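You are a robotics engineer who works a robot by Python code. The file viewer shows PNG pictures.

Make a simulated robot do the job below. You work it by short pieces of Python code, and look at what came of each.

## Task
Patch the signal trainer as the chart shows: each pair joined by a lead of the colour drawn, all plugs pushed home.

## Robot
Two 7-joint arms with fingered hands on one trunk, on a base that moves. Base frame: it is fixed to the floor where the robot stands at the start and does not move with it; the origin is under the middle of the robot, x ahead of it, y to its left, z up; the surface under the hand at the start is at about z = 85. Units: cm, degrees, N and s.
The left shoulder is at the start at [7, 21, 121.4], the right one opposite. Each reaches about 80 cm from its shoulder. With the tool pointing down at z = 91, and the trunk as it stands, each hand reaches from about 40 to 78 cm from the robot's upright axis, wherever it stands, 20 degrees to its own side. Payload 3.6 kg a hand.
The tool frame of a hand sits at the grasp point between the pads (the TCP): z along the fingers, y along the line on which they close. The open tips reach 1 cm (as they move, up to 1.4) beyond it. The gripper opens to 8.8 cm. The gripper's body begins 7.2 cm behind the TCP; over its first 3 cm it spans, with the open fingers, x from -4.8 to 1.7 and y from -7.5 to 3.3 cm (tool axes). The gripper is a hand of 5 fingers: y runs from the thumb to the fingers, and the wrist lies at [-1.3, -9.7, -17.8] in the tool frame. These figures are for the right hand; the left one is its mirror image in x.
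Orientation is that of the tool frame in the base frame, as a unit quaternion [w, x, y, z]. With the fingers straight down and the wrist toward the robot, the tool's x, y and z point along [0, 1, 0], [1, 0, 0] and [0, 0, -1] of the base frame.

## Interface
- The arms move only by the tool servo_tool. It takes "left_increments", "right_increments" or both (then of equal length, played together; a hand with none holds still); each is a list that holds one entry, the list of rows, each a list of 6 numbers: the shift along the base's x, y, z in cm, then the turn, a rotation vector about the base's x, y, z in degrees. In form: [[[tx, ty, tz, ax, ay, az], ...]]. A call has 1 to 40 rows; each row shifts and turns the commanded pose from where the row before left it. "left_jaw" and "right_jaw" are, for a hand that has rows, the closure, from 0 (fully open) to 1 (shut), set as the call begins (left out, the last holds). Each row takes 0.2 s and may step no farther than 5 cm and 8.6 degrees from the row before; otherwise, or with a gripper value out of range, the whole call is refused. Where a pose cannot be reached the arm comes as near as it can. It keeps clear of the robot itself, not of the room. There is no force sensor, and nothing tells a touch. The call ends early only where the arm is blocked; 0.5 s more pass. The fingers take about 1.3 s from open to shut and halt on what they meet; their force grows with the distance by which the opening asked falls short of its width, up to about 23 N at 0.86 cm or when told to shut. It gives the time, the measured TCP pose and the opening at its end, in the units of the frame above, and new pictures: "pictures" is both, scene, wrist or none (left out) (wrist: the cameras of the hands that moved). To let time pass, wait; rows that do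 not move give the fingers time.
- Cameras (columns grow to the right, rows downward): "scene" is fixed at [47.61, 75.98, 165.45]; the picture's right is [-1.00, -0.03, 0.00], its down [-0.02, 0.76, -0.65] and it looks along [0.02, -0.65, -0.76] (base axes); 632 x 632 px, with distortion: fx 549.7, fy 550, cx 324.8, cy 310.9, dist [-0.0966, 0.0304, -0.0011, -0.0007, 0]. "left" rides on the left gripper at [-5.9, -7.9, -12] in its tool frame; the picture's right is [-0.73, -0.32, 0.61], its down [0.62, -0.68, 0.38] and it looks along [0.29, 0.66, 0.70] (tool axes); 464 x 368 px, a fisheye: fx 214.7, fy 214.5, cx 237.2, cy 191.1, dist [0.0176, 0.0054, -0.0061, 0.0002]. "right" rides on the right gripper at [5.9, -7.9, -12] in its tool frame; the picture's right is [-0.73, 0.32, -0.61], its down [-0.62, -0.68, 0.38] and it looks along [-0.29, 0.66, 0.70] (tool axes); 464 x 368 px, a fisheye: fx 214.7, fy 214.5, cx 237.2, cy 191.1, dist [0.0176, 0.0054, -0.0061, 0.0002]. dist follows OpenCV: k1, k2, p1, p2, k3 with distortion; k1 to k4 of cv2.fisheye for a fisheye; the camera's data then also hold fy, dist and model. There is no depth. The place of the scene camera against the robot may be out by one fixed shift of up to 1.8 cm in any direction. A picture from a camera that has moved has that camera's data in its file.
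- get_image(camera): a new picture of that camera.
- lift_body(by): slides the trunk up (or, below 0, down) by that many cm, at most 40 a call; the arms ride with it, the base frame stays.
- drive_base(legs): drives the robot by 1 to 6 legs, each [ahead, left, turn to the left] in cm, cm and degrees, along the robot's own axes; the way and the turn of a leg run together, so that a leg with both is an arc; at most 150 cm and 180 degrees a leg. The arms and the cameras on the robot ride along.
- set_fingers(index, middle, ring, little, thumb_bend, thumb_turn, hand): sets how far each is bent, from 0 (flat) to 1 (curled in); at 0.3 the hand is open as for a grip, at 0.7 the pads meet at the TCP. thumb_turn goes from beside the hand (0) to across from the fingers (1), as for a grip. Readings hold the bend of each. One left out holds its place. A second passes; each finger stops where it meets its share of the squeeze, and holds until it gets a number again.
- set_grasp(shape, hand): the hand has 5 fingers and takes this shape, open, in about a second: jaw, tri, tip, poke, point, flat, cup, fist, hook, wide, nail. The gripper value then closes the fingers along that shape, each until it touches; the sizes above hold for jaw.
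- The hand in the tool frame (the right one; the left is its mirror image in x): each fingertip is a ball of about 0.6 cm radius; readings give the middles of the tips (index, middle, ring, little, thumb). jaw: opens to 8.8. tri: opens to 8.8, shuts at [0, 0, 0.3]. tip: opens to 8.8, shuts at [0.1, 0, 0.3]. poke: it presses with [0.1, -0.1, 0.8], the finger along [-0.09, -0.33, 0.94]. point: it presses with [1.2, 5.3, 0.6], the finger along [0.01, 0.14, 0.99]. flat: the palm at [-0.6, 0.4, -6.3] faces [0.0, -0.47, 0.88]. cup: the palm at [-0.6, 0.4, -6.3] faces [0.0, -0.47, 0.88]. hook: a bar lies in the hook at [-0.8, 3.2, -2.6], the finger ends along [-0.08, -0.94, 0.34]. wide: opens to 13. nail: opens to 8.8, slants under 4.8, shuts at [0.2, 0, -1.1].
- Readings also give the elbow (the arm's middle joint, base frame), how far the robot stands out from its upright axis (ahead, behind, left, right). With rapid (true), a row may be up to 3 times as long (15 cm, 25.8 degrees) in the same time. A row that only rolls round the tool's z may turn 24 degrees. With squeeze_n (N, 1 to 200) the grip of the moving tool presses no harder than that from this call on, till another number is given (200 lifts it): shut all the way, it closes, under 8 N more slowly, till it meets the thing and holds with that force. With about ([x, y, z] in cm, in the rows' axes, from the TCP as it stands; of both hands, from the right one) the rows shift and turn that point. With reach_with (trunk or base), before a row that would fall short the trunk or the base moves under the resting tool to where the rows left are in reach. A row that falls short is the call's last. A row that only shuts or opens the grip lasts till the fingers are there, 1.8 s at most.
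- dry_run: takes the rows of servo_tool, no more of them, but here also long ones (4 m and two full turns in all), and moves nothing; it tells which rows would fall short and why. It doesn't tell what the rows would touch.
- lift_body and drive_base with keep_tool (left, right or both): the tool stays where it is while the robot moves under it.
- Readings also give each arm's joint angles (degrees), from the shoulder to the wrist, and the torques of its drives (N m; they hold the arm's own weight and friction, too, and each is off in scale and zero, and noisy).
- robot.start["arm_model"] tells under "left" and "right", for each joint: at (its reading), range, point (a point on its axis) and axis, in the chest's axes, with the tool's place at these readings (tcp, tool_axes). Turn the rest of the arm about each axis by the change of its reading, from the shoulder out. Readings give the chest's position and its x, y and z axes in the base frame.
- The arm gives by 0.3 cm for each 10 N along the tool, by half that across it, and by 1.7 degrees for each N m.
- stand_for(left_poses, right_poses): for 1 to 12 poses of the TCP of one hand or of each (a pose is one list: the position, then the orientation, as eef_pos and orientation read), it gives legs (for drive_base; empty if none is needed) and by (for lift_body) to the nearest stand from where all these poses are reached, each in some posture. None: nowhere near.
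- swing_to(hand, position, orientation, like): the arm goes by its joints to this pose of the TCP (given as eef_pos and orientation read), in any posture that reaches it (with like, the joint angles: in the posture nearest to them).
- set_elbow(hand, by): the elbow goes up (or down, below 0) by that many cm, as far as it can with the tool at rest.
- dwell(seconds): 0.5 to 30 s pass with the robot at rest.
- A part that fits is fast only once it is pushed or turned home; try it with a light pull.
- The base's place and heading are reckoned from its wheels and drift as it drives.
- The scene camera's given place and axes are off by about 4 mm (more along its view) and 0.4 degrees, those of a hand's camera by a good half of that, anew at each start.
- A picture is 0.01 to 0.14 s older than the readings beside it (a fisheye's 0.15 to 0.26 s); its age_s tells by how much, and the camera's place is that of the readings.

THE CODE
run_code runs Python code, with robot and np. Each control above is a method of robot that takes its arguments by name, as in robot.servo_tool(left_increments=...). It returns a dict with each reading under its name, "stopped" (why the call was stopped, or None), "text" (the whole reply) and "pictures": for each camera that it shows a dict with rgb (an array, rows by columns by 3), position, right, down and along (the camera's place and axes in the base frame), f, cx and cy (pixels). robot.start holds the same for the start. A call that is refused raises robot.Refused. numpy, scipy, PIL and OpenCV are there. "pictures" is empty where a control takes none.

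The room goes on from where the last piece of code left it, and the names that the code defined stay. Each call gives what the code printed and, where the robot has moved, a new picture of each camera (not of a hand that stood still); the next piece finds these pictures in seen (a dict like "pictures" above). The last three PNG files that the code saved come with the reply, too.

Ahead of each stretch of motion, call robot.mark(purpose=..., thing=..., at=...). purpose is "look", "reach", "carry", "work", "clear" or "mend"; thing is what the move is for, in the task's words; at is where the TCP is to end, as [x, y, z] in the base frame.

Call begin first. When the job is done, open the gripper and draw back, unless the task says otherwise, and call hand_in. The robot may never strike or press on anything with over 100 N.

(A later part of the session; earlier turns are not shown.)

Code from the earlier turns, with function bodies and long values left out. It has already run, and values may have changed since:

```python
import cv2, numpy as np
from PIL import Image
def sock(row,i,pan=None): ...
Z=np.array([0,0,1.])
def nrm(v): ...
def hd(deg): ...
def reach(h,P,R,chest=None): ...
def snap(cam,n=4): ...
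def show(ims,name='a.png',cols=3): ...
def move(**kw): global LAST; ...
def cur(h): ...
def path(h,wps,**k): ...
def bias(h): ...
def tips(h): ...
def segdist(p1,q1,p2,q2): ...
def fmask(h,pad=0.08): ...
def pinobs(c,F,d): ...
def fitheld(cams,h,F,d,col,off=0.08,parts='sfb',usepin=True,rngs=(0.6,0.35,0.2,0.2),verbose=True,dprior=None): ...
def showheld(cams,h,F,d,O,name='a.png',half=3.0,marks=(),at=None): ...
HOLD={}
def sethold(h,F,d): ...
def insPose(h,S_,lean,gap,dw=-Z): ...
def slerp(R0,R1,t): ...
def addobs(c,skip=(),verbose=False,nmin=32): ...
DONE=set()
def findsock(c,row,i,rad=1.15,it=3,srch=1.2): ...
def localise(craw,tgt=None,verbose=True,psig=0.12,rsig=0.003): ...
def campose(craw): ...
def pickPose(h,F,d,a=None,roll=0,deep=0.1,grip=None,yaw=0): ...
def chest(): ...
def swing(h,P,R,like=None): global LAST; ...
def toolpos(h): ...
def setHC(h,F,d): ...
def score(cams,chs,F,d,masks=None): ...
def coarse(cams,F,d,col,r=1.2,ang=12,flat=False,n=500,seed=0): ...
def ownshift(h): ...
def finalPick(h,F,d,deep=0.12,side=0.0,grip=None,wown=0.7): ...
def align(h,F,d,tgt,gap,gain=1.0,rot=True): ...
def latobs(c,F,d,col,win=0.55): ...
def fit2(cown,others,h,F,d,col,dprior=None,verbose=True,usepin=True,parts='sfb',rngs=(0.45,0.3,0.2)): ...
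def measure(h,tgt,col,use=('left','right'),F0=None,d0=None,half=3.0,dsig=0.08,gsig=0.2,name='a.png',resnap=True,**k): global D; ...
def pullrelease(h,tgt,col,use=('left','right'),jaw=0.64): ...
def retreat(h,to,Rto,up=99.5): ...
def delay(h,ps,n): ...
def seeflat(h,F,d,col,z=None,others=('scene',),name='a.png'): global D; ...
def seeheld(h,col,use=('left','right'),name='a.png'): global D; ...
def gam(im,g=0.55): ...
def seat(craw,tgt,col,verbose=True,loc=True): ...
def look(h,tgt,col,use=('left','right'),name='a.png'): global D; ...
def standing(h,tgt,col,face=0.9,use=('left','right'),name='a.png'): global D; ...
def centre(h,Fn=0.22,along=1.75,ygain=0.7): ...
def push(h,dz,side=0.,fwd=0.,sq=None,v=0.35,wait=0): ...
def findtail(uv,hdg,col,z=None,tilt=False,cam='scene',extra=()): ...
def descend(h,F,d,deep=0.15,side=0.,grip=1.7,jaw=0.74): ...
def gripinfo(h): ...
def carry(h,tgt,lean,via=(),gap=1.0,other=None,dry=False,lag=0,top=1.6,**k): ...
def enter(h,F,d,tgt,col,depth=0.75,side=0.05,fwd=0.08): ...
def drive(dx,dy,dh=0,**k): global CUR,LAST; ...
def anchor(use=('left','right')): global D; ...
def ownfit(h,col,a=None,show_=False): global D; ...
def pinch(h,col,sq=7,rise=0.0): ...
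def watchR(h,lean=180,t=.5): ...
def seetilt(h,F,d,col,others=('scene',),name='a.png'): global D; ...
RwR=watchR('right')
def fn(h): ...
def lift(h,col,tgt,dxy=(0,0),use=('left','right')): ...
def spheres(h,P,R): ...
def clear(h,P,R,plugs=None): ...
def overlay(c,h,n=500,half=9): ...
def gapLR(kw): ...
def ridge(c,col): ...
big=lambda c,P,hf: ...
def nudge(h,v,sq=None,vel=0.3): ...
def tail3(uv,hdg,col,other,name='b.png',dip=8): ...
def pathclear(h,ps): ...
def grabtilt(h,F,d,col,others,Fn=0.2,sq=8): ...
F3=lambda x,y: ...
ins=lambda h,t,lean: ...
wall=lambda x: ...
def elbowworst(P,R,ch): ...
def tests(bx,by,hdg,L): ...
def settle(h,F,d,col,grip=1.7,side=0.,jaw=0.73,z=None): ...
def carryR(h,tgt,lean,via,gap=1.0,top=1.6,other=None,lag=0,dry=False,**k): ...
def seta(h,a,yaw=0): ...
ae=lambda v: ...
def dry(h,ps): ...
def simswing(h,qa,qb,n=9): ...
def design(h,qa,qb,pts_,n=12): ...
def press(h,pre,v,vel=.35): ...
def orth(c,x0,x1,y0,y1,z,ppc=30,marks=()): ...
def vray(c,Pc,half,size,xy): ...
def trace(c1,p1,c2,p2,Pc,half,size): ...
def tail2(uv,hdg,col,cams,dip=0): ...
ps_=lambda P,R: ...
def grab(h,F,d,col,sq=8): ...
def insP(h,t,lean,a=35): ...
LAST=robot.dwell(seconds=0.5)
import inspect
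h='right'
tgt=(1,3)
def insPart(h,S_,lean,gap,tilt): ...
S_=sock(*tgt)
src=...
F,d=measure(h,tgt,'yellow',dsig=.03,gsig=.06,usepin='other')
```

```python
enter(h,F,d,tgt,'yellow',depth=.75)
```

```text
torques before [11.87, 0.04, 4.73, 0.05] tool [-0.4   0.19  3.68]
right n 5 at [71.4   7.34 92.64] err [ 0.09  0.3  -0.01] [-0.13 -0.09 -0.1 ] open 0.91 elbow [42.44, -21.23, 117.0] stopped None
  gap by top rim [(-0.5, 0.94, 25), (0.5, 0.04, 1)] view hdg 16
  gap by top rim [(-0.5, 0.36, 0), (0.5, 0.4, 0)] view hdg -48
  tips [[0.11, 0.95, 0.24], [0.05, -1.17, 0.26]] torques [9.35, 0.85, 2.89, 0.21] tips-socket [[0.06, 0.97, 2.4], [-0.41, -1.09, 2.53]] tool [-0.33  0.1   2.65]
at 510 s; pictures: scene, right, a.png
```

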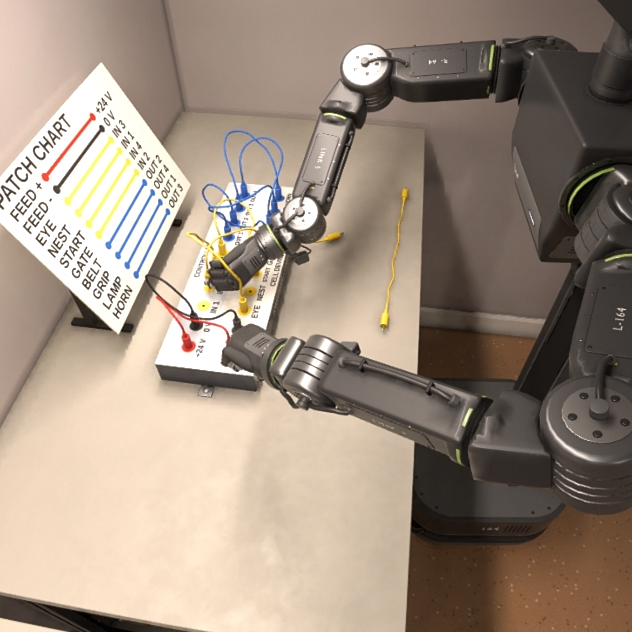

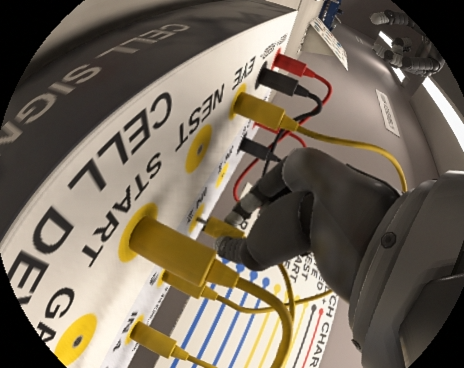

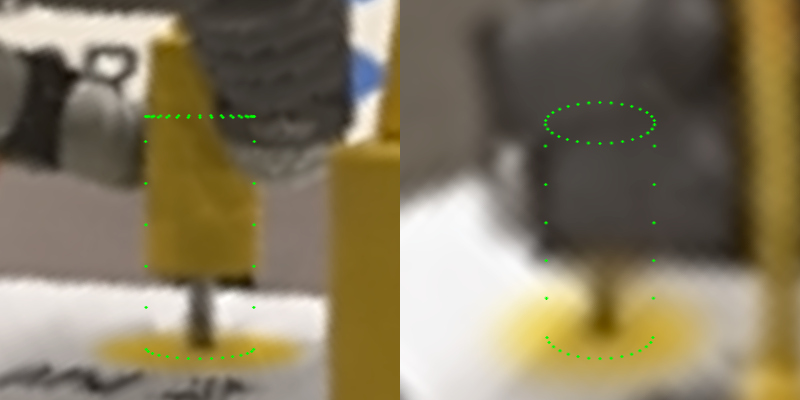

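```python
p,R=cur(h); v=np.array([-.02,-.22,-1.55]); print(clear(h,p+v+bias(h)+[0,0,.5],R))
press(h,(0,.03,0),v)
look(h,tgt,'yellow')
```

```text
panel 0.72 tI | table 5.02 cam tips 5.69 5.83 | plug 0.49 cT-(0, 4)
right n 7 at [71.44  7.31 91.53] err [0.15 0.49 0.43] [ 0.01 -0.04  0.13] open 0.73 elbow [42.23, -21.07, 116.02] stopped None
  gap by top rim [(-0.5, -0.02, 43), (0.5, -0.02, 0)] view hdg 16
  gap by top rim [(-0.5, 0.54, 1), (0.5, 0.6, 2)] view hdg -48
  tips [[0.1, 1.05, 0.33], [-0.09, -0.92, 0.19]] torques [4.65, 2.62, -0.47, 0.12] tips-socket [[0.14, 0.94, 1.25], [-0.37, -0.95, 1.55]] tool [-0.36 -0.01  1.52]
at 512 s; pictures: scene, right, a.png
```

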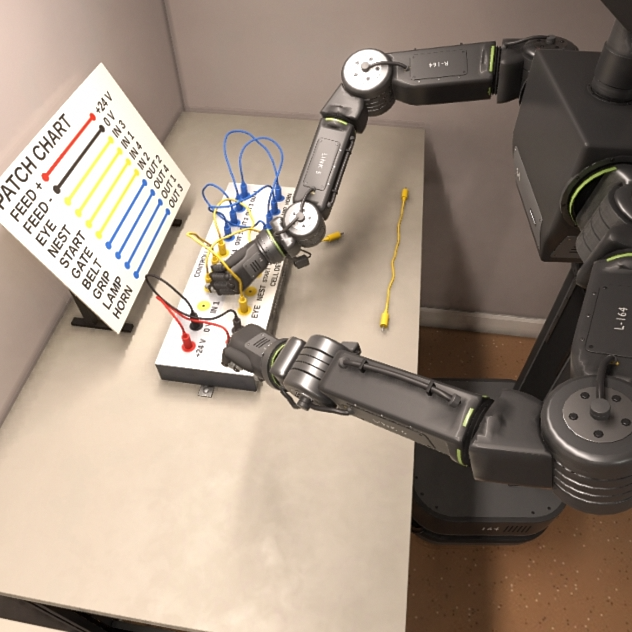

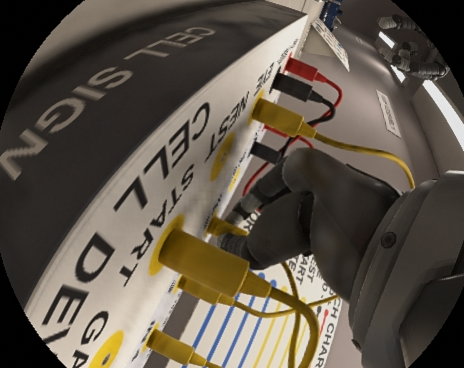

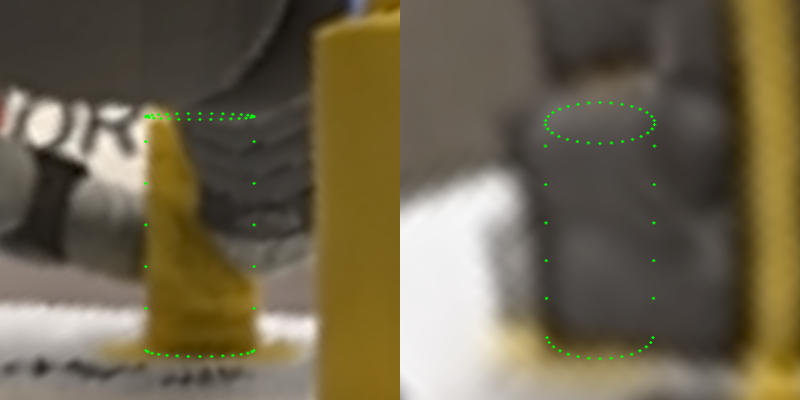

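```python
pullrelease(h,tgt,'yellow',jaw=.69)
S=snap('scene'); Image.fromarray(np.clip(S['rgb'][100:400,150:450],0,255).astype(np.uint8)).resize((1050,1050),Image.LANCZOS).save('b.png')
Image.fromarray(np.clip(snap('left')['rgb'],0,255).astype(np.uint8)).resize((1160,920),Image.LANCZOS).save('c.png')
```

```text
right n 4 at [71.51  7.49 92.  ] err [ 0.14  0.33 -0.05] [-0.04  0.32  0.05] open 0.98 elbow [42.45, -20.9, 116.3] stopped None
 pull torques [12.64, -0.06, 5.49, 0.21]
right n 1 at [71.54  7.33 91.99] err [ 0.17  0.17 -0.06] [-0.04  0.32  0.05] open 2.74 elbow [42.47, -20.85, 116.76] stopped None
  gap by top rim [(-0.5, -0.04, 42), (0.5, -0.08, 29)] view hdg 16
  gap by top rim [(-0.5, 0.96, 5), (0.5, 1.08, 4)] view hdg -48
  tips [[0.02, 1.99, 0.28], [0.17, -2.01, 0.34]] torques [11.42, -0.5, 4.89, -0.33] tips-socket [[0.46, 2.0, 1.73], [-0.51, -1.89, 1.73]] tool [-0.25  0.13  1.96]
at 515 s; pictures: scene, right, a.png, b.png, c.png
```

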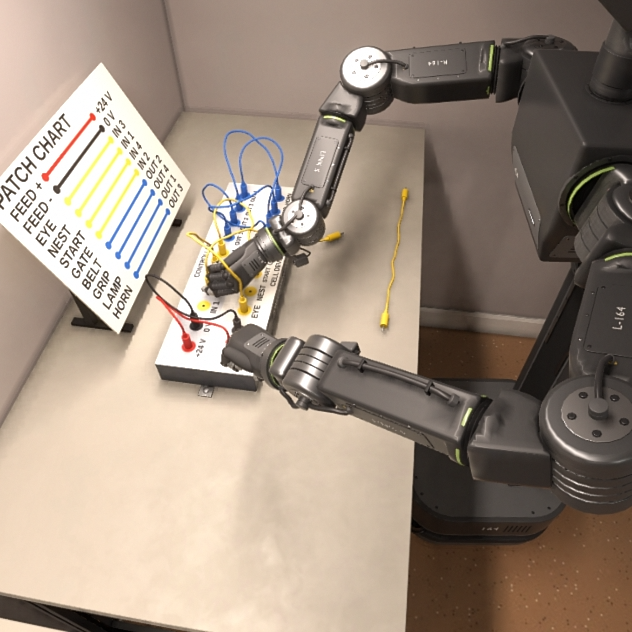

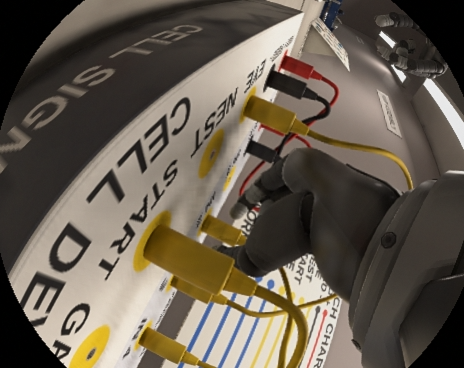

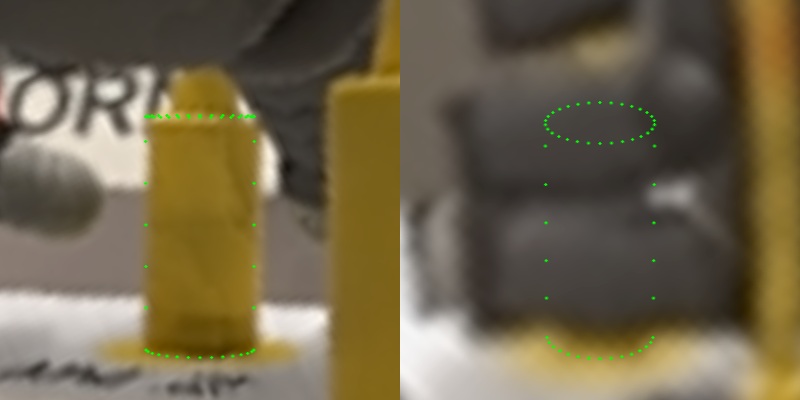

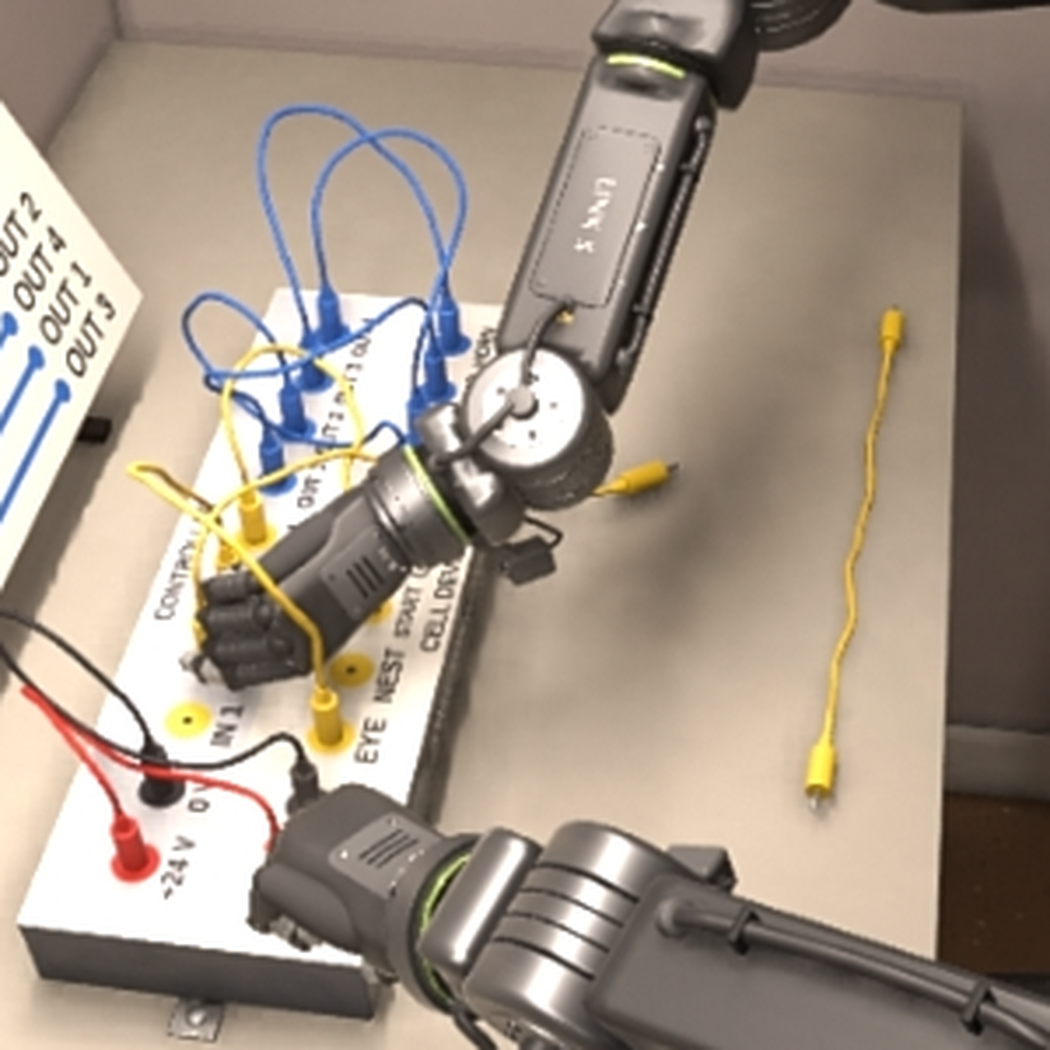

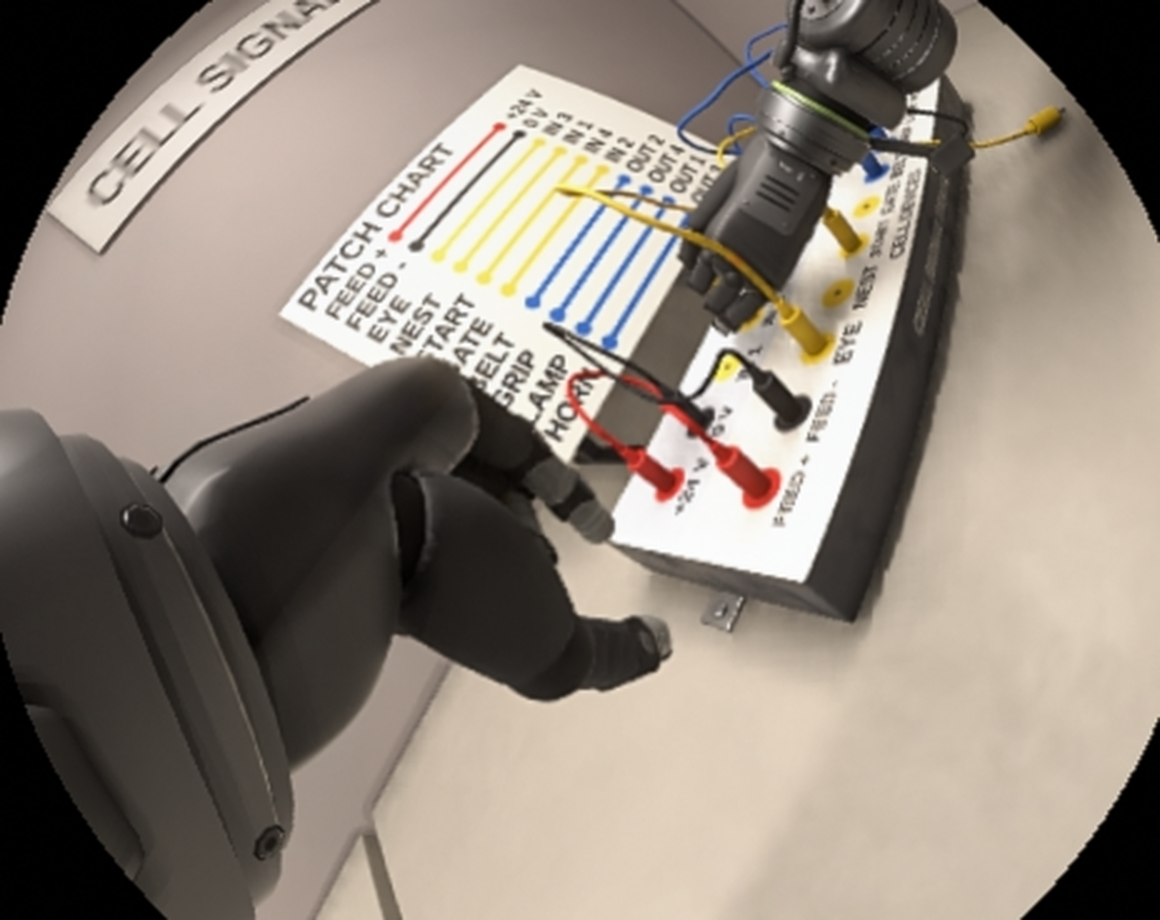

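```python
DONE.add((1,3))
Fb,db,im=findtail((334.3,236.3),-150,'yellow'); show([im],'a.png')
db=nrm(db-Z*.07); Fb=Fb+[0,.05,.03]
ch=chest(); P,Rp=pickPose('left',Fb,db,a=33); print(P,reach('left',P,Rp,ch),clear('left',P,Rp))
p,R=cur('right'); PW=np.array([52,-21,100.5])
pr=path('right',[(p+[-2.6,.8,2],R),(p+[-8,1.4,4.2],R),(np.array([55,5,99.5]),slerp(R,RwR,.25)),(np.array([52,-9,102.]),slerp(R,RwR,.7)),(PW,RwR)])
pl_,Rl=cur('left')
pl=path('left',[(np.array([54,23,99.5]),slerp(Rl,Rp,.1)),(np.array([50,10,98.]),slerp(Rl,Rp,.5)),(P+[0,1.5,6],Rp),(P+[0,0,1.4],Rp)])
print(len(pr),len(pl))
for dl in(3,5,7):
    kw=dict(right=pr,left=delay('left',pl,dl)); print(dl,gapLR(kw))
move(dry=True,**kw); pathclear('right',pr[:9]); pathclear('left',pl[::3])
```

```text
F [ 48.01 -12.89  85.72] d [-0.854, -0.52, -0.0] hdg -148.7 {} n [38] med px [0.1] sd [0.03 0.04 0.  ] [1.76 0.17]
[ 49.68 -11.89  86.  ] (array([ 49.48,   5.73, -69.9 ,  74.81,  74.13, -53.02,   3.67]), np.float64(0.004131920217936319)) panel 0.49 mL | table 1.04 pR tips 0.04 0.04 | plug 4.59 mL-(0, 7)
15 16
3 7.5
5 7.5
7 7.5
dry: 23 rows; every row is in reach
[70.2  7.6 93. ] panel 2.16 tI | table 6.46 cam tips 7.13 7.28 | plug 0.62 mI-(0, 2)
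[67.7  8.1 94.6] panel 3.70 tI | table 8.00 cam tips 8.67 8.82 | plug 0.96 pI-(0, 2)
[64.5  8.5 95.8] panel 4.93 tI | table 9.00 tI tips 9.90 10.04 | plug 1.22 pI-(0, 2)
[61.3  8.3 97. ] panel 6.19 tI | table 9.00 tI tips 11.16 11.18 | plug 3.68 tI-(0, 2)
[57.9  7.1 98.2] panel 7.49 tT | table 9.00 tI tips 12.47 12.29 | plug 6.41 tT-(0, 4)
[55.4  5.4 99.3] panel 9.14 tT | table 9.00 tI tips 13.58 13.23 | plug 8.80 tI-(0, 4)
[ 54.2   3.3 100.1] panel 10.23 tT | table 9.00 tI tips 14.47 13.93 | plug 9.68 tI-(0, 4)
[ 53.2   0.3 100.9] panel 11.17 tT | table 9.00 tI tips 15.33 14.60 | plug 10.92 tI-(0, 4)
[ 52.5  -3.4 101.5] panel 11.87 tT | table 9.00 tI tips 16.04 15.15 | plug 11.56 tI-(0, 6)
[59.7 29.2 99.2] panel 8.93 tI | table 9.00 tI tips 13.80 12.56 | plug 8.36 tI-(0, 0)
[53.4 21.7 99.5] panel 10.86 tI | table 9.00 tI tips 14.02 12.95 | plug 11.29 tI-(0, 1)
[50.2 11.8 98.3] panel 11.17 tI | table 9.00 tI tips 12.63 11.98 | plug 12.02 pL-(0, 2)
[49.8  0.9 96.4] panel 9.08 pL | table 9.00 tI tips 10.63 10.30 | plug 9.59 mL-(0, 4)
[49.7 -9.  93.2] panel 5.01 pL | table 8.34 pR tips 7.23 7.17 | plug 5.87 mL-(0, 7)
[ 49.7 -11.9  87.4] panel 0.60 mL | table 2.44 pR tips 1.44 1.44 | plug 4.54 mL-(0, 7)
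at 515 s; pictures: scene, a.png
```

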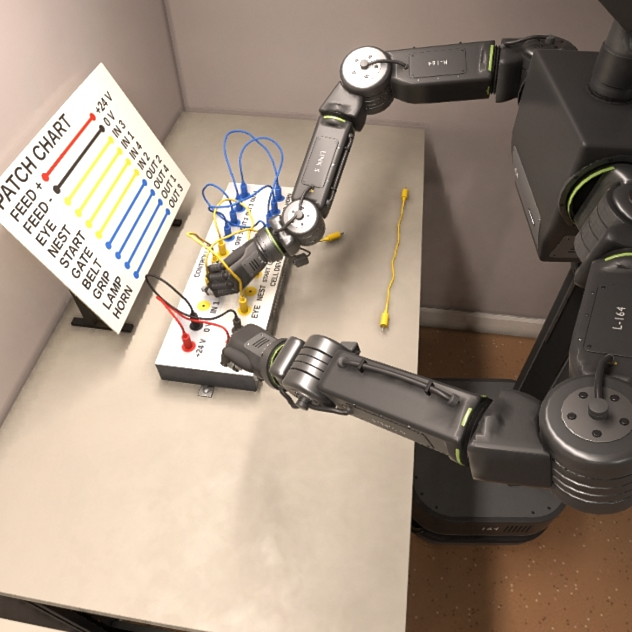

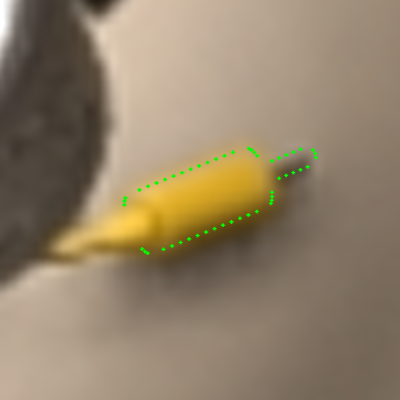

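```python
db=nrm(hd(-148.7)-Z*.14); Fb=np.array([48.05,-12.7,85.8])
for a,roll,yaw in[(33,0,0),(33,5,5),(33,0,8),(35,5,5)]:
    P,Rp=pickPose('left',Fb,db,a=a,roll=roll,yaw=yaw); print(a,roll,yaw,P,reach('left',P,Rp,ch)[0].round(0),clear('left',P,Rp))
P,Rp=pickPose('left',Fb,db,a=33,roll=3,yaw=4)
pl=path('left',[(np.array([54,23,99.5]),slerp(Rl,Rp,.1)),(np.array([50,10,98.]),slerp(Rl,Rp,.5)),(P+[-.3,1.5,6.5],Rp),(P+[0,0,1.7],Rp)])
PW=np.array([51.5,-22.5,100.5])
pr=path('right',[(p+[-2.6,.8,2],R),(p+[-8,1.4,4.2],R),(np.array([55,5,99.5]),slerp(R,RwR,.25)),(np.array([52,-9,102.]),slerp(R,RwR,.7)),(PW,RwR)])
kw=dict(right=pr,left=delay('left',pl,5)); print(gapLR(kw),elbowworst(PW,RwR,ch),clear('left',*pl[-1]))
if move(dry=True,**kw):
    robot.mark(purpose="reach",thing="free plug of the yellow lead in IN 2",at=(P+[0,0,1.7]).tolist())
    move(**kw,left_jaw=.68)
    F,d=seetilt('left',Fb,db,'yellow',('right',))
```

```text
33 0 0 [ 49.7  -11.77  86.18] [ 49.   6. -70.  78.  68. -54.   7.] panel 0.67 mL | table 1.44 pR tips 0.21 0.21 | plug 4.73 mL-(0, 7)
33 5 5 [ 49.6  -11.62  86.19] [ 46.   9. -69.  83.  62. -49.  12.] panel 1.17 mL | table 1.52 pR tips 0.38 0.05 | plug 5.15 mL-(0, 7)
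33 0 8 [ 49.55 -11.55  86.18] [ 45.   7. -67.  83.  57. -55.  18.] panel 1.17 mL | table 1.44 pR tips 0.21 0.21 | plug 5.15 mL-(0, 7)
35 5 5 [ 49.61 -11.62  86.18] [ 46.   9. -69.  82.  65. -48.  10.] panel 1.05 mL | table 1.41 pR tips 0.38 0.05 | plug 5.04 mL-(0, 7)
8.8 2.3555881131297536 panel 1.56 mL | table 3.19 pR tips 2.01 1.82 | plug 5.01 mL-(0, 7)
dry: 21 rows; every row is in reach
left n 21 at [ 49.63 -11.61  87.82] err [ 0.    0.04 -0.07] [ 0.24  0.03 -0.1 ] open 2.77 elbow [42.57, 27.74, 113.63] stopped None
right n 21 at [ 51.63 -22.16 100.58] err [0.13 0.34 0.08] [0.06 0.03 0.43] open 2.74 elbow [15.16, -46.95, 121.03] stopped None
  F [ 48.21 -12.54  85.78] d [-0.794, -0.592, -0.141] hdg -143.3 dip -8.1 pin z 85.59 offs [[-0.08, -0.08, 0.04], [0.08, 0.08, -0.04]]
  ownshift [0.05 0.13 0.11] yaw off 1.5 a 33.1
at 521 s; pictures: scene, right, left, a.png
```

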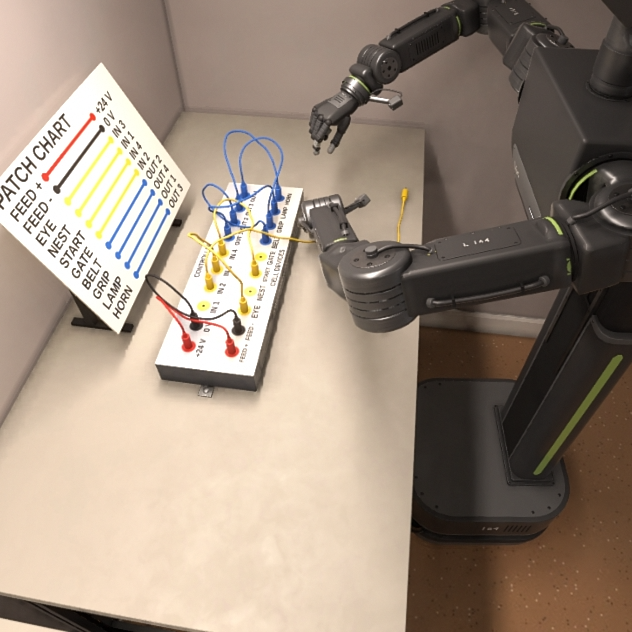

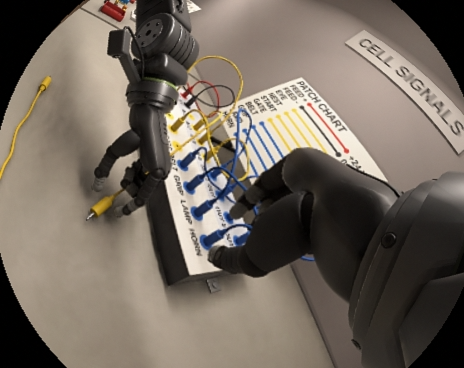

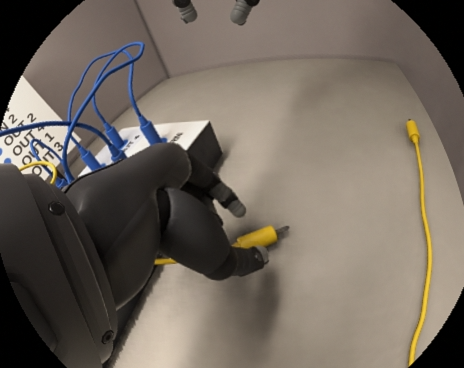

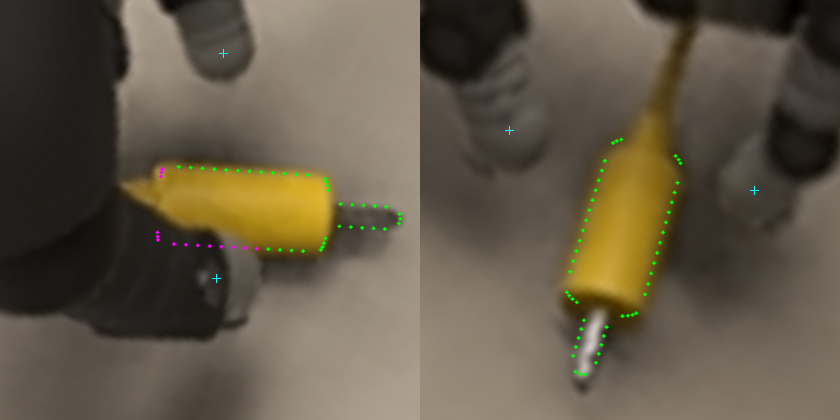

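```python
h='left'; setHC(h,F,d); gripinfo(h)
F,d=grabtilt(h,F,d,'yellow',('right',),Fn=0.22)
```

```text
grip: tips [[0.03, 1.97, 0.4], [-0.02, -2.11, 0.2]] along 1.94 F.n 1.87 a 33.0 yaw 1.4 opening 2.77
  go [-0.03 -0.03 -1.67] panel 1.05 mL | table 1.45 pR tips 0.27 0.08 | plug 5.04 mL-(0, 7)
left n 5 at [ 49.54 -11.61  86.06] err [-0.06  0.07 -0.15] [0.16 0.01 0.03] open 2.33 elbow [42.23, 27.58, 113.0] stopped None
  F [ 48.1  -12.54  85.83] d [-0.801, -0.589, -0.109] hdg -143.7 dip -6.3 pin z 85.68 offs [[-0.13, -0.12, 0.02], [0.13, 0.12, -0.02]]
  ownshift [-0.09 -0.02  0.26] yaw off 1.1 a 31.3
  grip: tips [[0.02, 1.83, 0.3], [-0.04, -1.94, 0.29]] along 1.51 F.n 0.31 a 31.2 yaw 1.1 opening 2.33
left n 1 at [ 49.54 -11.61  86.05] err [-0.06  0.07 -0.16] [ 0.37  0.07 -0.02] open 0.93 elbow [42.23, 27.58, 113.0] stopped None
  F [ 47.99 -12.62  86.05] cam-tool [-1.48 -0.04  0.98] [-0.806, -0.047, 0.59]
  grip: tips [[-0.19, 1.09, 0.28], [0.04, -0.84, 0.27]] along 1.55 F.n -0.08 a 36.2 yaw -2.7 opening 0.93
at 524 s; pictures: scene, left, a.png
```

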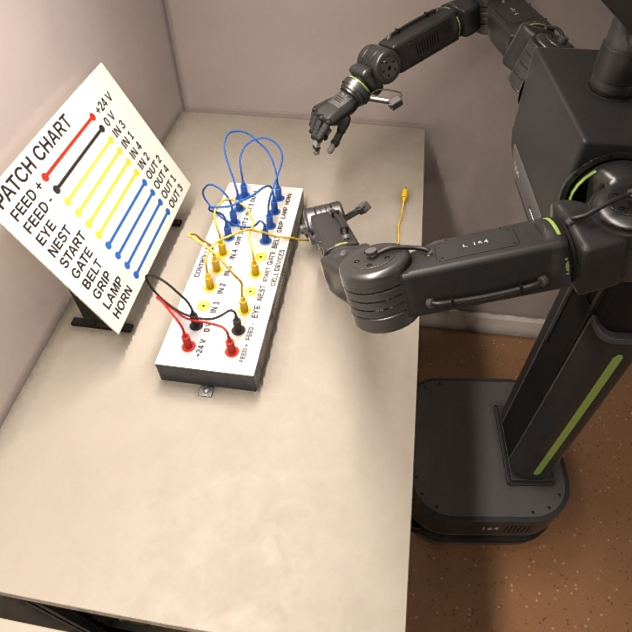

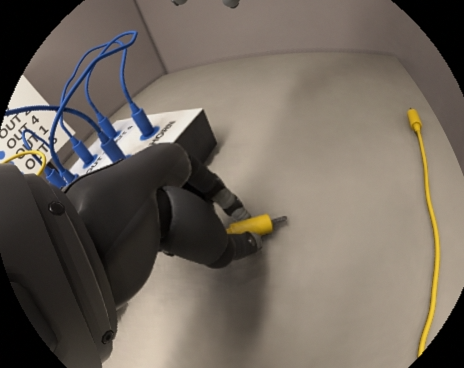

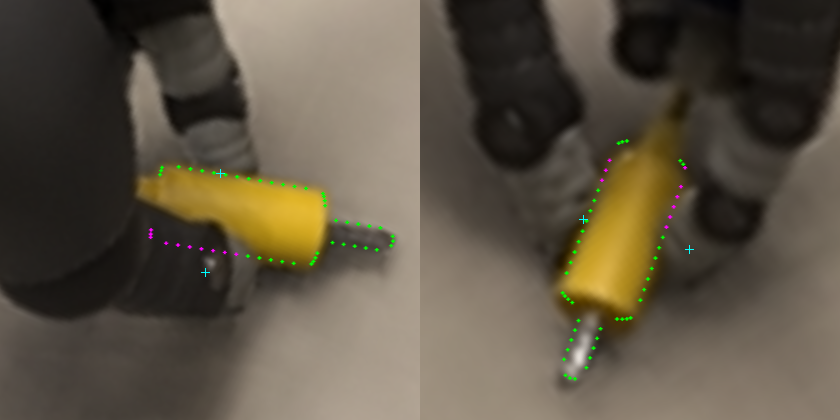

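```python
tgt=(0,5)
F,d=lift('left','yellow',tgt,dxy=(0,2.0))
print(HOLD['left'])
```

```text
left n 7 at [49.46 -9.58 90.77] err [-0.13  0.1   0.06] [ 0.37  0.07 -0.02] open 0.93 elbow [42.84, 30.34, 115.74] stopped None
  F [ 48.13 -10.6   90.36] cam-tool [-1.43  0.12  1.18] [-0.813, -0.04, 0.581]
  grip: tips [[-0.06, 1.09, 0.27], [0.04, -0.84, 0.27]] along 1.68 F.n 0.14 a 35.5 yaw -2.3 opening 0.93
(array([-1.34,  0.06,  1.08]), array([-0.81, -0.04,  0.58]))
at 526 s; pictures: scene, left, a.png
```

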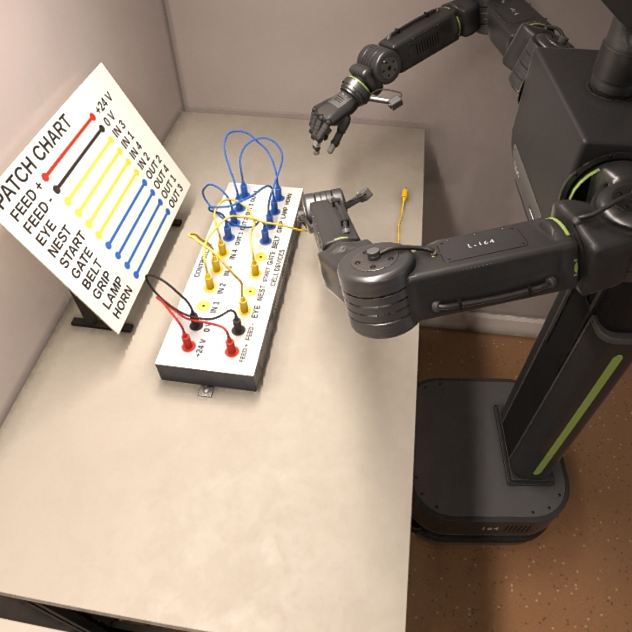

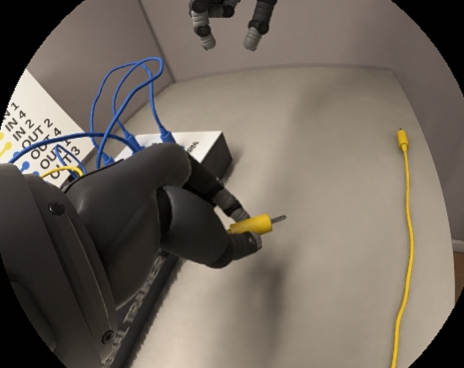

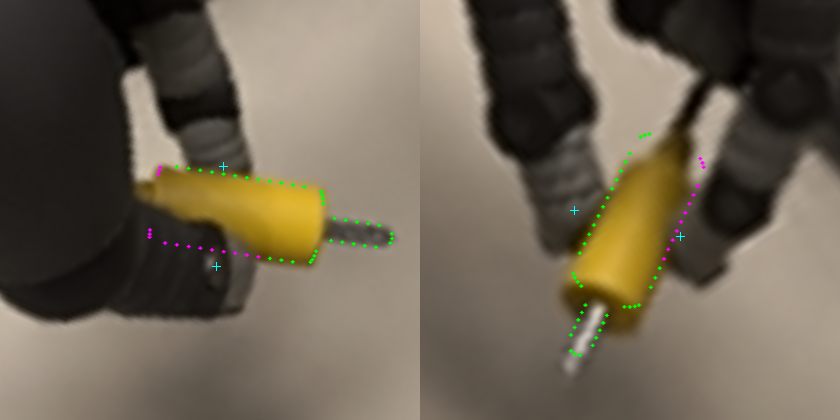

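```python
p,R=cur(h); Ph,Rh=insPose(h,sock(*tgt),175,1.1); print(clear(h,Ph-[0,0,2.5],Rh))
ps=path(h,[(np.array([50.5,-6,96.5]),slerp(R,Rh,.3)),(np.array([52,-3,100.5]),slerp(R,Rh,.65)),(np.array([56,-1,101.5]),Rh),(Ph+[-1.2,0,3.5],Rh),(Ph,Rh)])
PW2=np.array([53.5,-19,98.]); pr=path('right',[(PW2,RwR)],v=1.2)
kw=dict(left=ps,right=delay('right',pr,len(ps)-len(pr)-3)); print(gapLR(kw),len(ps),clear('right',PW2,RwR),elbowworst(PW2,RwR,ch)); pathclear(h,ps[::3])
if move(dry=True,**kw):
    robot.mark(purpose="carry",thing="yellow plug to GATE",at=Ph.tolist()); move(**kw); print(LAST['left_joint angles'])
    F,d=measure(h,tgt,'yellow')
    S=snap('scene'); Image.fromarray(np.clip(S['rgb'][100:400,130:430],0,255).astype(np.uint8)).resize((1050,1050),Image.LANCZOS).save('b.png')
```

```text
panel 0.87 tT | table 6.53 pI tips 5.99 5.84 | plug 0.64 iT-(0, 4)
10.0 16 panel 7.50 tT | table 9.00 tI tips 12.65 11.38 | plug 6.76 tI-(0, 9) 3.539934126944578
[49.7 -9.1 91.6] panel 4.34 pL | table 7.05 iT tips 5.76 5.50 | plug 5.90 mL-(0, 7)
[50.5 -6.1 96.4] panel 8.44 tI | table 9.00 tI tips 10.67 10.11 | plug 9.10 pL-(0, 6)
[51.5 -3.7 99.8] panel 10.85 tI | table 9.00 tI tips 14.13 13.51 | plug 11.07 tI-(0, 6)
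[ 53.4  -1.8 101.2] panel 11.24 tT | table 9.00 tI tips 15.45 15.02 | plug 10.63 tI-(0, 6)
[ 58.5  -0.9 100.5] panel 9.61 tT | table 9.00 tI tips 14.73 14.58 | plug 7.11 tI-(0, 6)
[63.1 -0.9 94.3] panel 3.37 tT | table 9.00 tI tips 8.49 8.34 | plug 1.13 iT-(0, 4)
dry: 16 rows; every row is in reach
left n 16 at [62.94 -0.71 94.43] err [-0.16  0.16  0.14] [-0.06 -0.09  0.13] open 0.93 elbow [41.87, 35.51, 117.55] stopped None
right n 16 at [ 53.48 -18.81  97.89] err [-0.02  0.19 -0.11] [0.06 0.03 0.43] open 2.74 elbow [19.8, -46.22, 121.48] stopped None
[83.9, 24.1, -112.5, 99.9, 1.2, -29.4, 27.2]
  own n 20 med 0.22 sd [0.02 0.01 0.03] [0.9 1.2]
    left p0.4:-0.32 p0.6:+0.03 p0.7:-0.00 p0.9:-0.01 p1.0:-0.12 p1.2:+0.00
    right b-0.5:-0.00 b-0.3:-0.01 b-0.1:-0.01 p0.5:-0.01 p0.6:-0.01 p0.8:-0.00 p0.9:+0.01 p1.1:+0.01 p1.2:+0.02
  cam-tool [-1.44  0.08  1.18] [-0.837, -0.039, 0.545] | TIP-SOCKET [-0.29  0.01  1.65] face 3.05 tilt [-2.28  0.15]
  grip: tips [[-0.06, 1.09, 0.27], [0.04, -0.84, 0.27]] along 1.69 F.n 0.21 a 33.0 yaw -2.3 opening 0.93
at 530 s; pictures: scene, right, left, a.png, b.png
```

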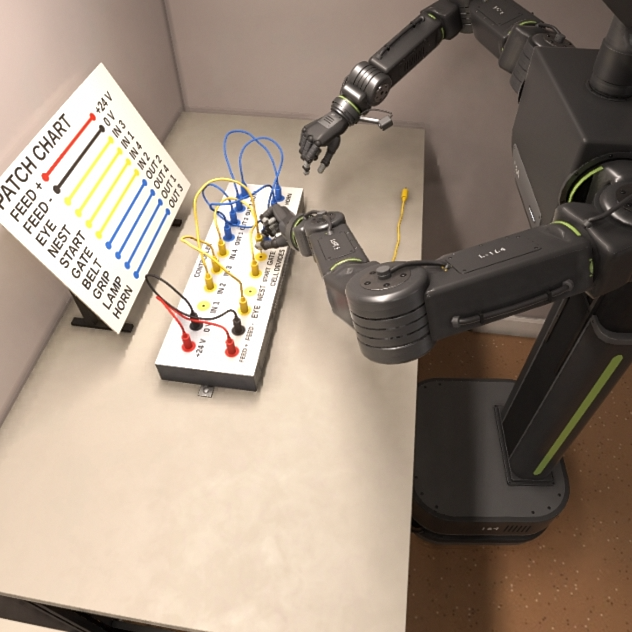

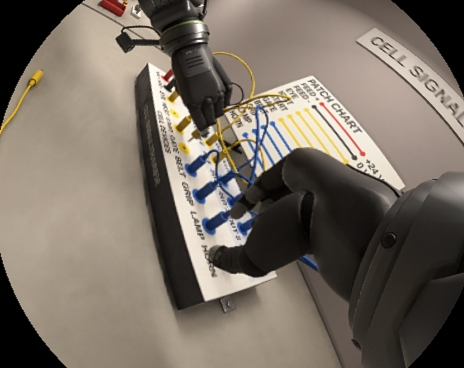

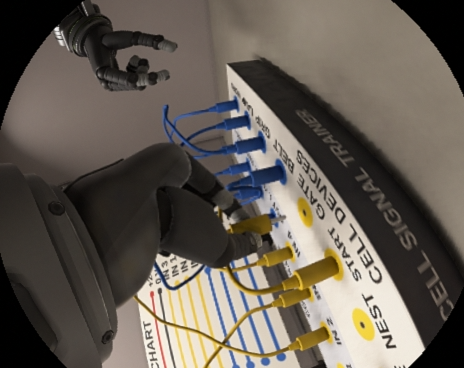

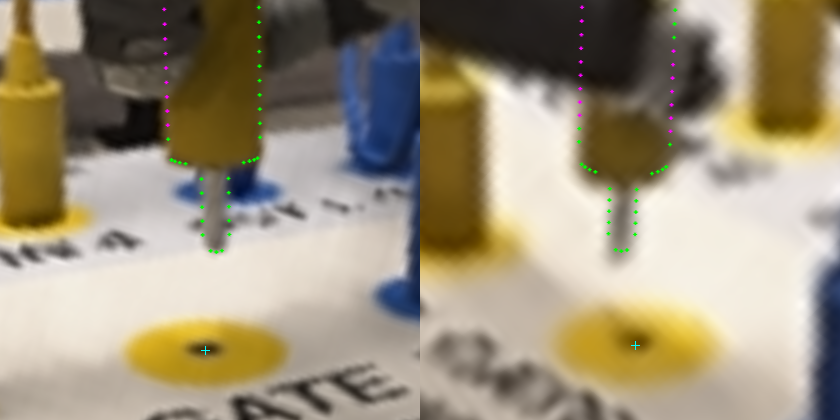

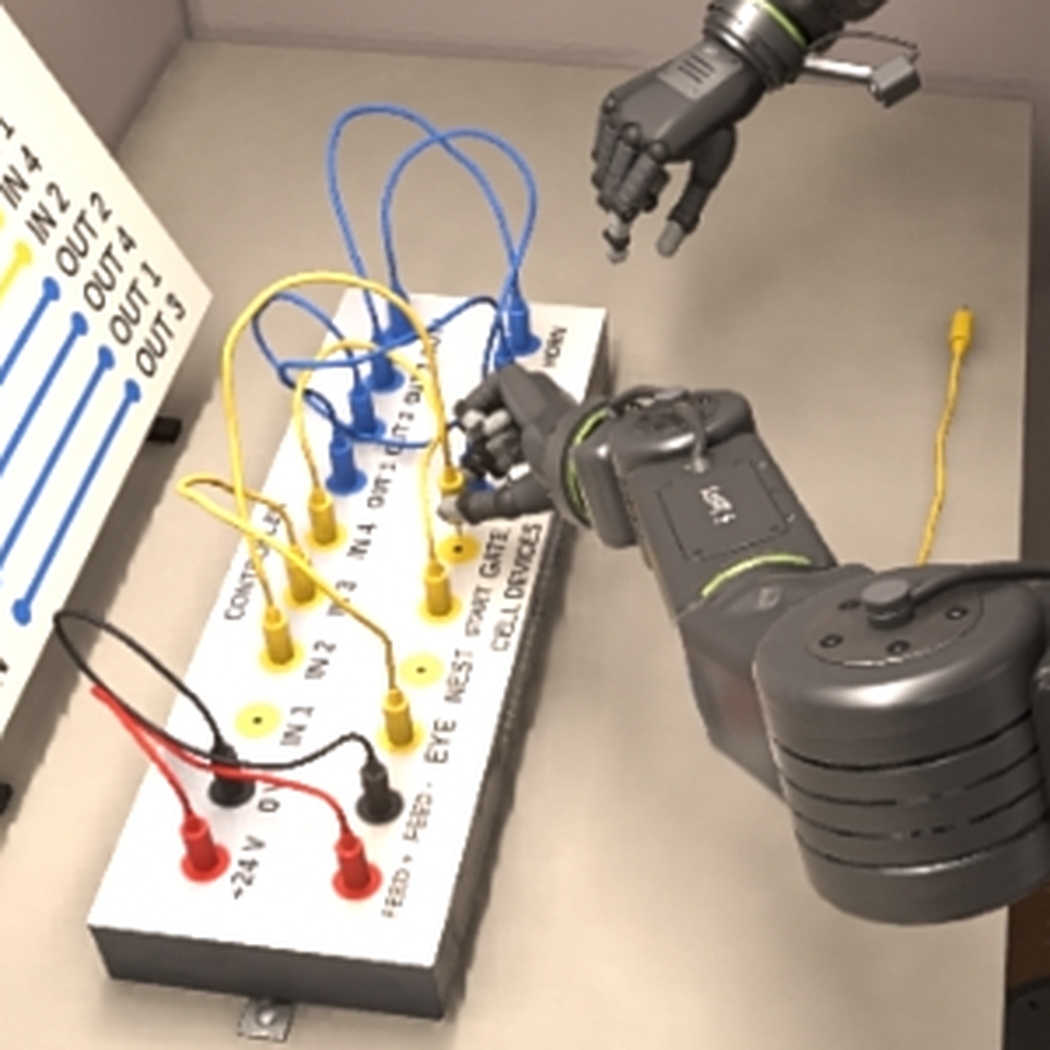

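```python
move(left=path(h,[align(h,F,d,tgt,0.4,.7)],v=.45,w=3))
F,d=measure(h,tgt,'yellow',dsig=.03,gsig=.06)
```

```text
left n 5 at [63.19 -0.76 93.13] err [-0.11  0.12  0.09] [-0.05 -0.19  0.  ] open 0.93 elbow [41.12, 35.46, 116.02] stopped None
  own n 23 med 0.16 sd [0.02 0.01 0.02] [0.72 1.  ]
    left p0.2:+0.02 p0.4:+0.00 p0.5:+0.01 p0.7:+0.01 p0.8:+0.01 p1.0:+0.01 p1.1:-0.01 p1.3:-0.02
    right b-0.5:+0.02 b-0.3:+0.01 b-0.1:+0.01 p0.5:-0.01 p0.7:-0.01 p0.8:-0.01 p1.0:+0.01 p1.1:+0.02 p1.3:-0.00
  cam-tool [-1.45  0.01  1.05] [-0.851, -0.053, 0.523] | TIP-SOCKET [ 0.09  0.19 -0.1 ] face 1.30 tilt [-2.29  0.85]
  grip: tips [[-0.06, 1.09, 0.27], [0.04, -0.84, 0.27]] along 1.64 F.n 0.14 a 31.5 yaw -3.0 opening 0.93
at 531 s; pictures: scene, left, a.png
```

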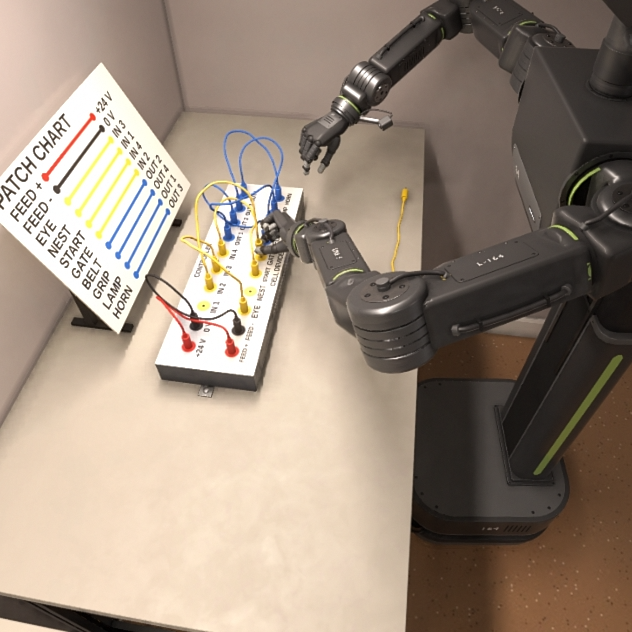

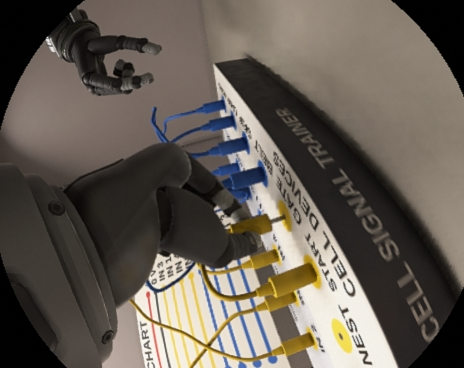

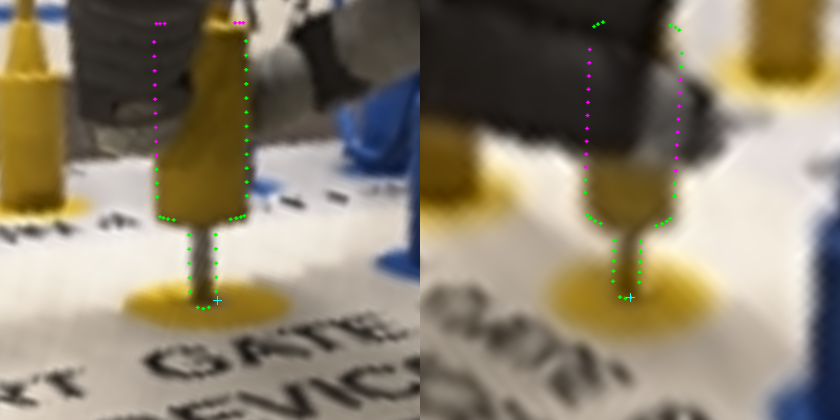

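```python
p,R=cur(h)
robot.mark(purpose="work",thing="push yellow plug home in GATE",at=(p-[0,0,1.5]).tolist())
print(LAST['left_joint torques'][:4])
move(left=path(h,[(p+[0,-.07,-.12],R),(p+[0,-.07,-.45],R),(p+[.04,0,-.85],R)],v=.4))
look(h,tgt,'yellow')
```

```text
[9.41, 0.3, 5.75, 0.53]
left n 4 at [63.1  -0.87 92.46] err [-0.24  0.01  0.27] [-0.1  -0.19  0.11] open 0.65 elbow [40.91, 35.32, 115.18] stopped None
  gap by top rim [(-0.5, 0.16, 1), (0.5, 0.26, 11)] view hdg -35
  gap by top rim [(-0.5, 0.48, 0), (0.5, 0.84, 5)] view hdg 43
  tips [[-0.05, 1.06, 0.34], [-0.01, -0.94, 0.35]] torques [7.56, 1.56, 3.25, -0.48] tips-socket [[0.28, -0.86, 2.5], [0.42, 1.14, 2.44]] tool [0.08 0.23 2.68]
at 532 s; pictures: scene, left, a.png
```

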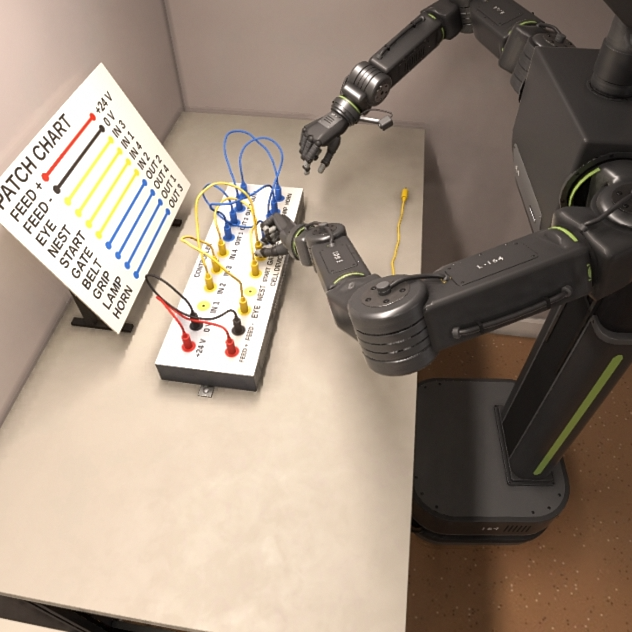

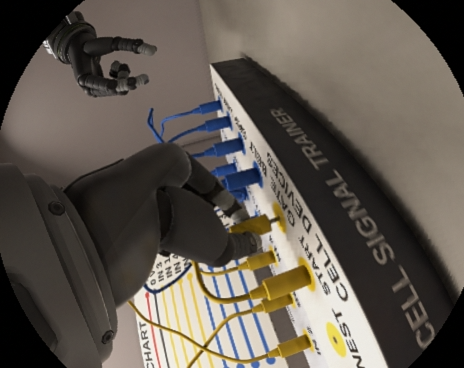

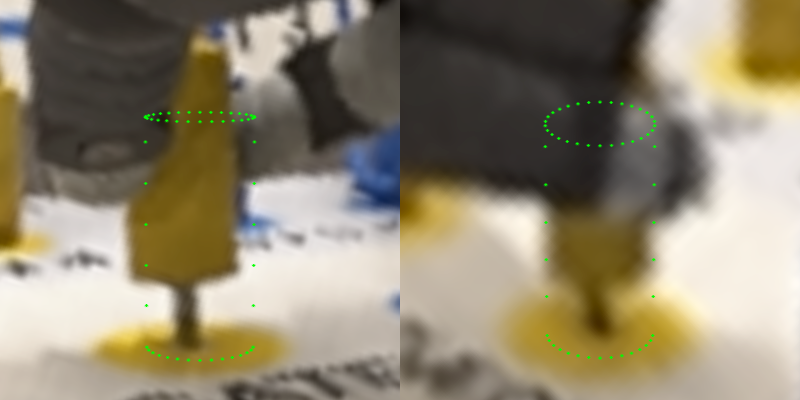

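```python
press(h,(-.06,-.06,0),(.06,.02,-1.4))
look(h,tgt,'yellow')
```

```text
left n 7 at [63.11 -0.88 91.46] err [-0.29 -0.02  0.67] [-0.31 -0.54  0.01] open 0.71 elbow [41.23, 35.57, 113.82] stopped None
  gap by top rim [(-0.5, -0.08, 1), (0.5, -0.1, 34)] view hdg -35
  gap by top rim [(-0.5, 0.96, 0), (0.5, -0.24, 0)] view hdg 43
  tips [[0.05, 1.08, 0.3], [0.2, -0.81, 0.21]] torques [3.97, 2.07, -1.13, -2.64] tips-socket [[0.1, -0.85, 1.51], [0.22, 1.04, 1.6]] tool [-0.12  0.25  1.58]
at 534 s; pictures: scene, left, a.png
```

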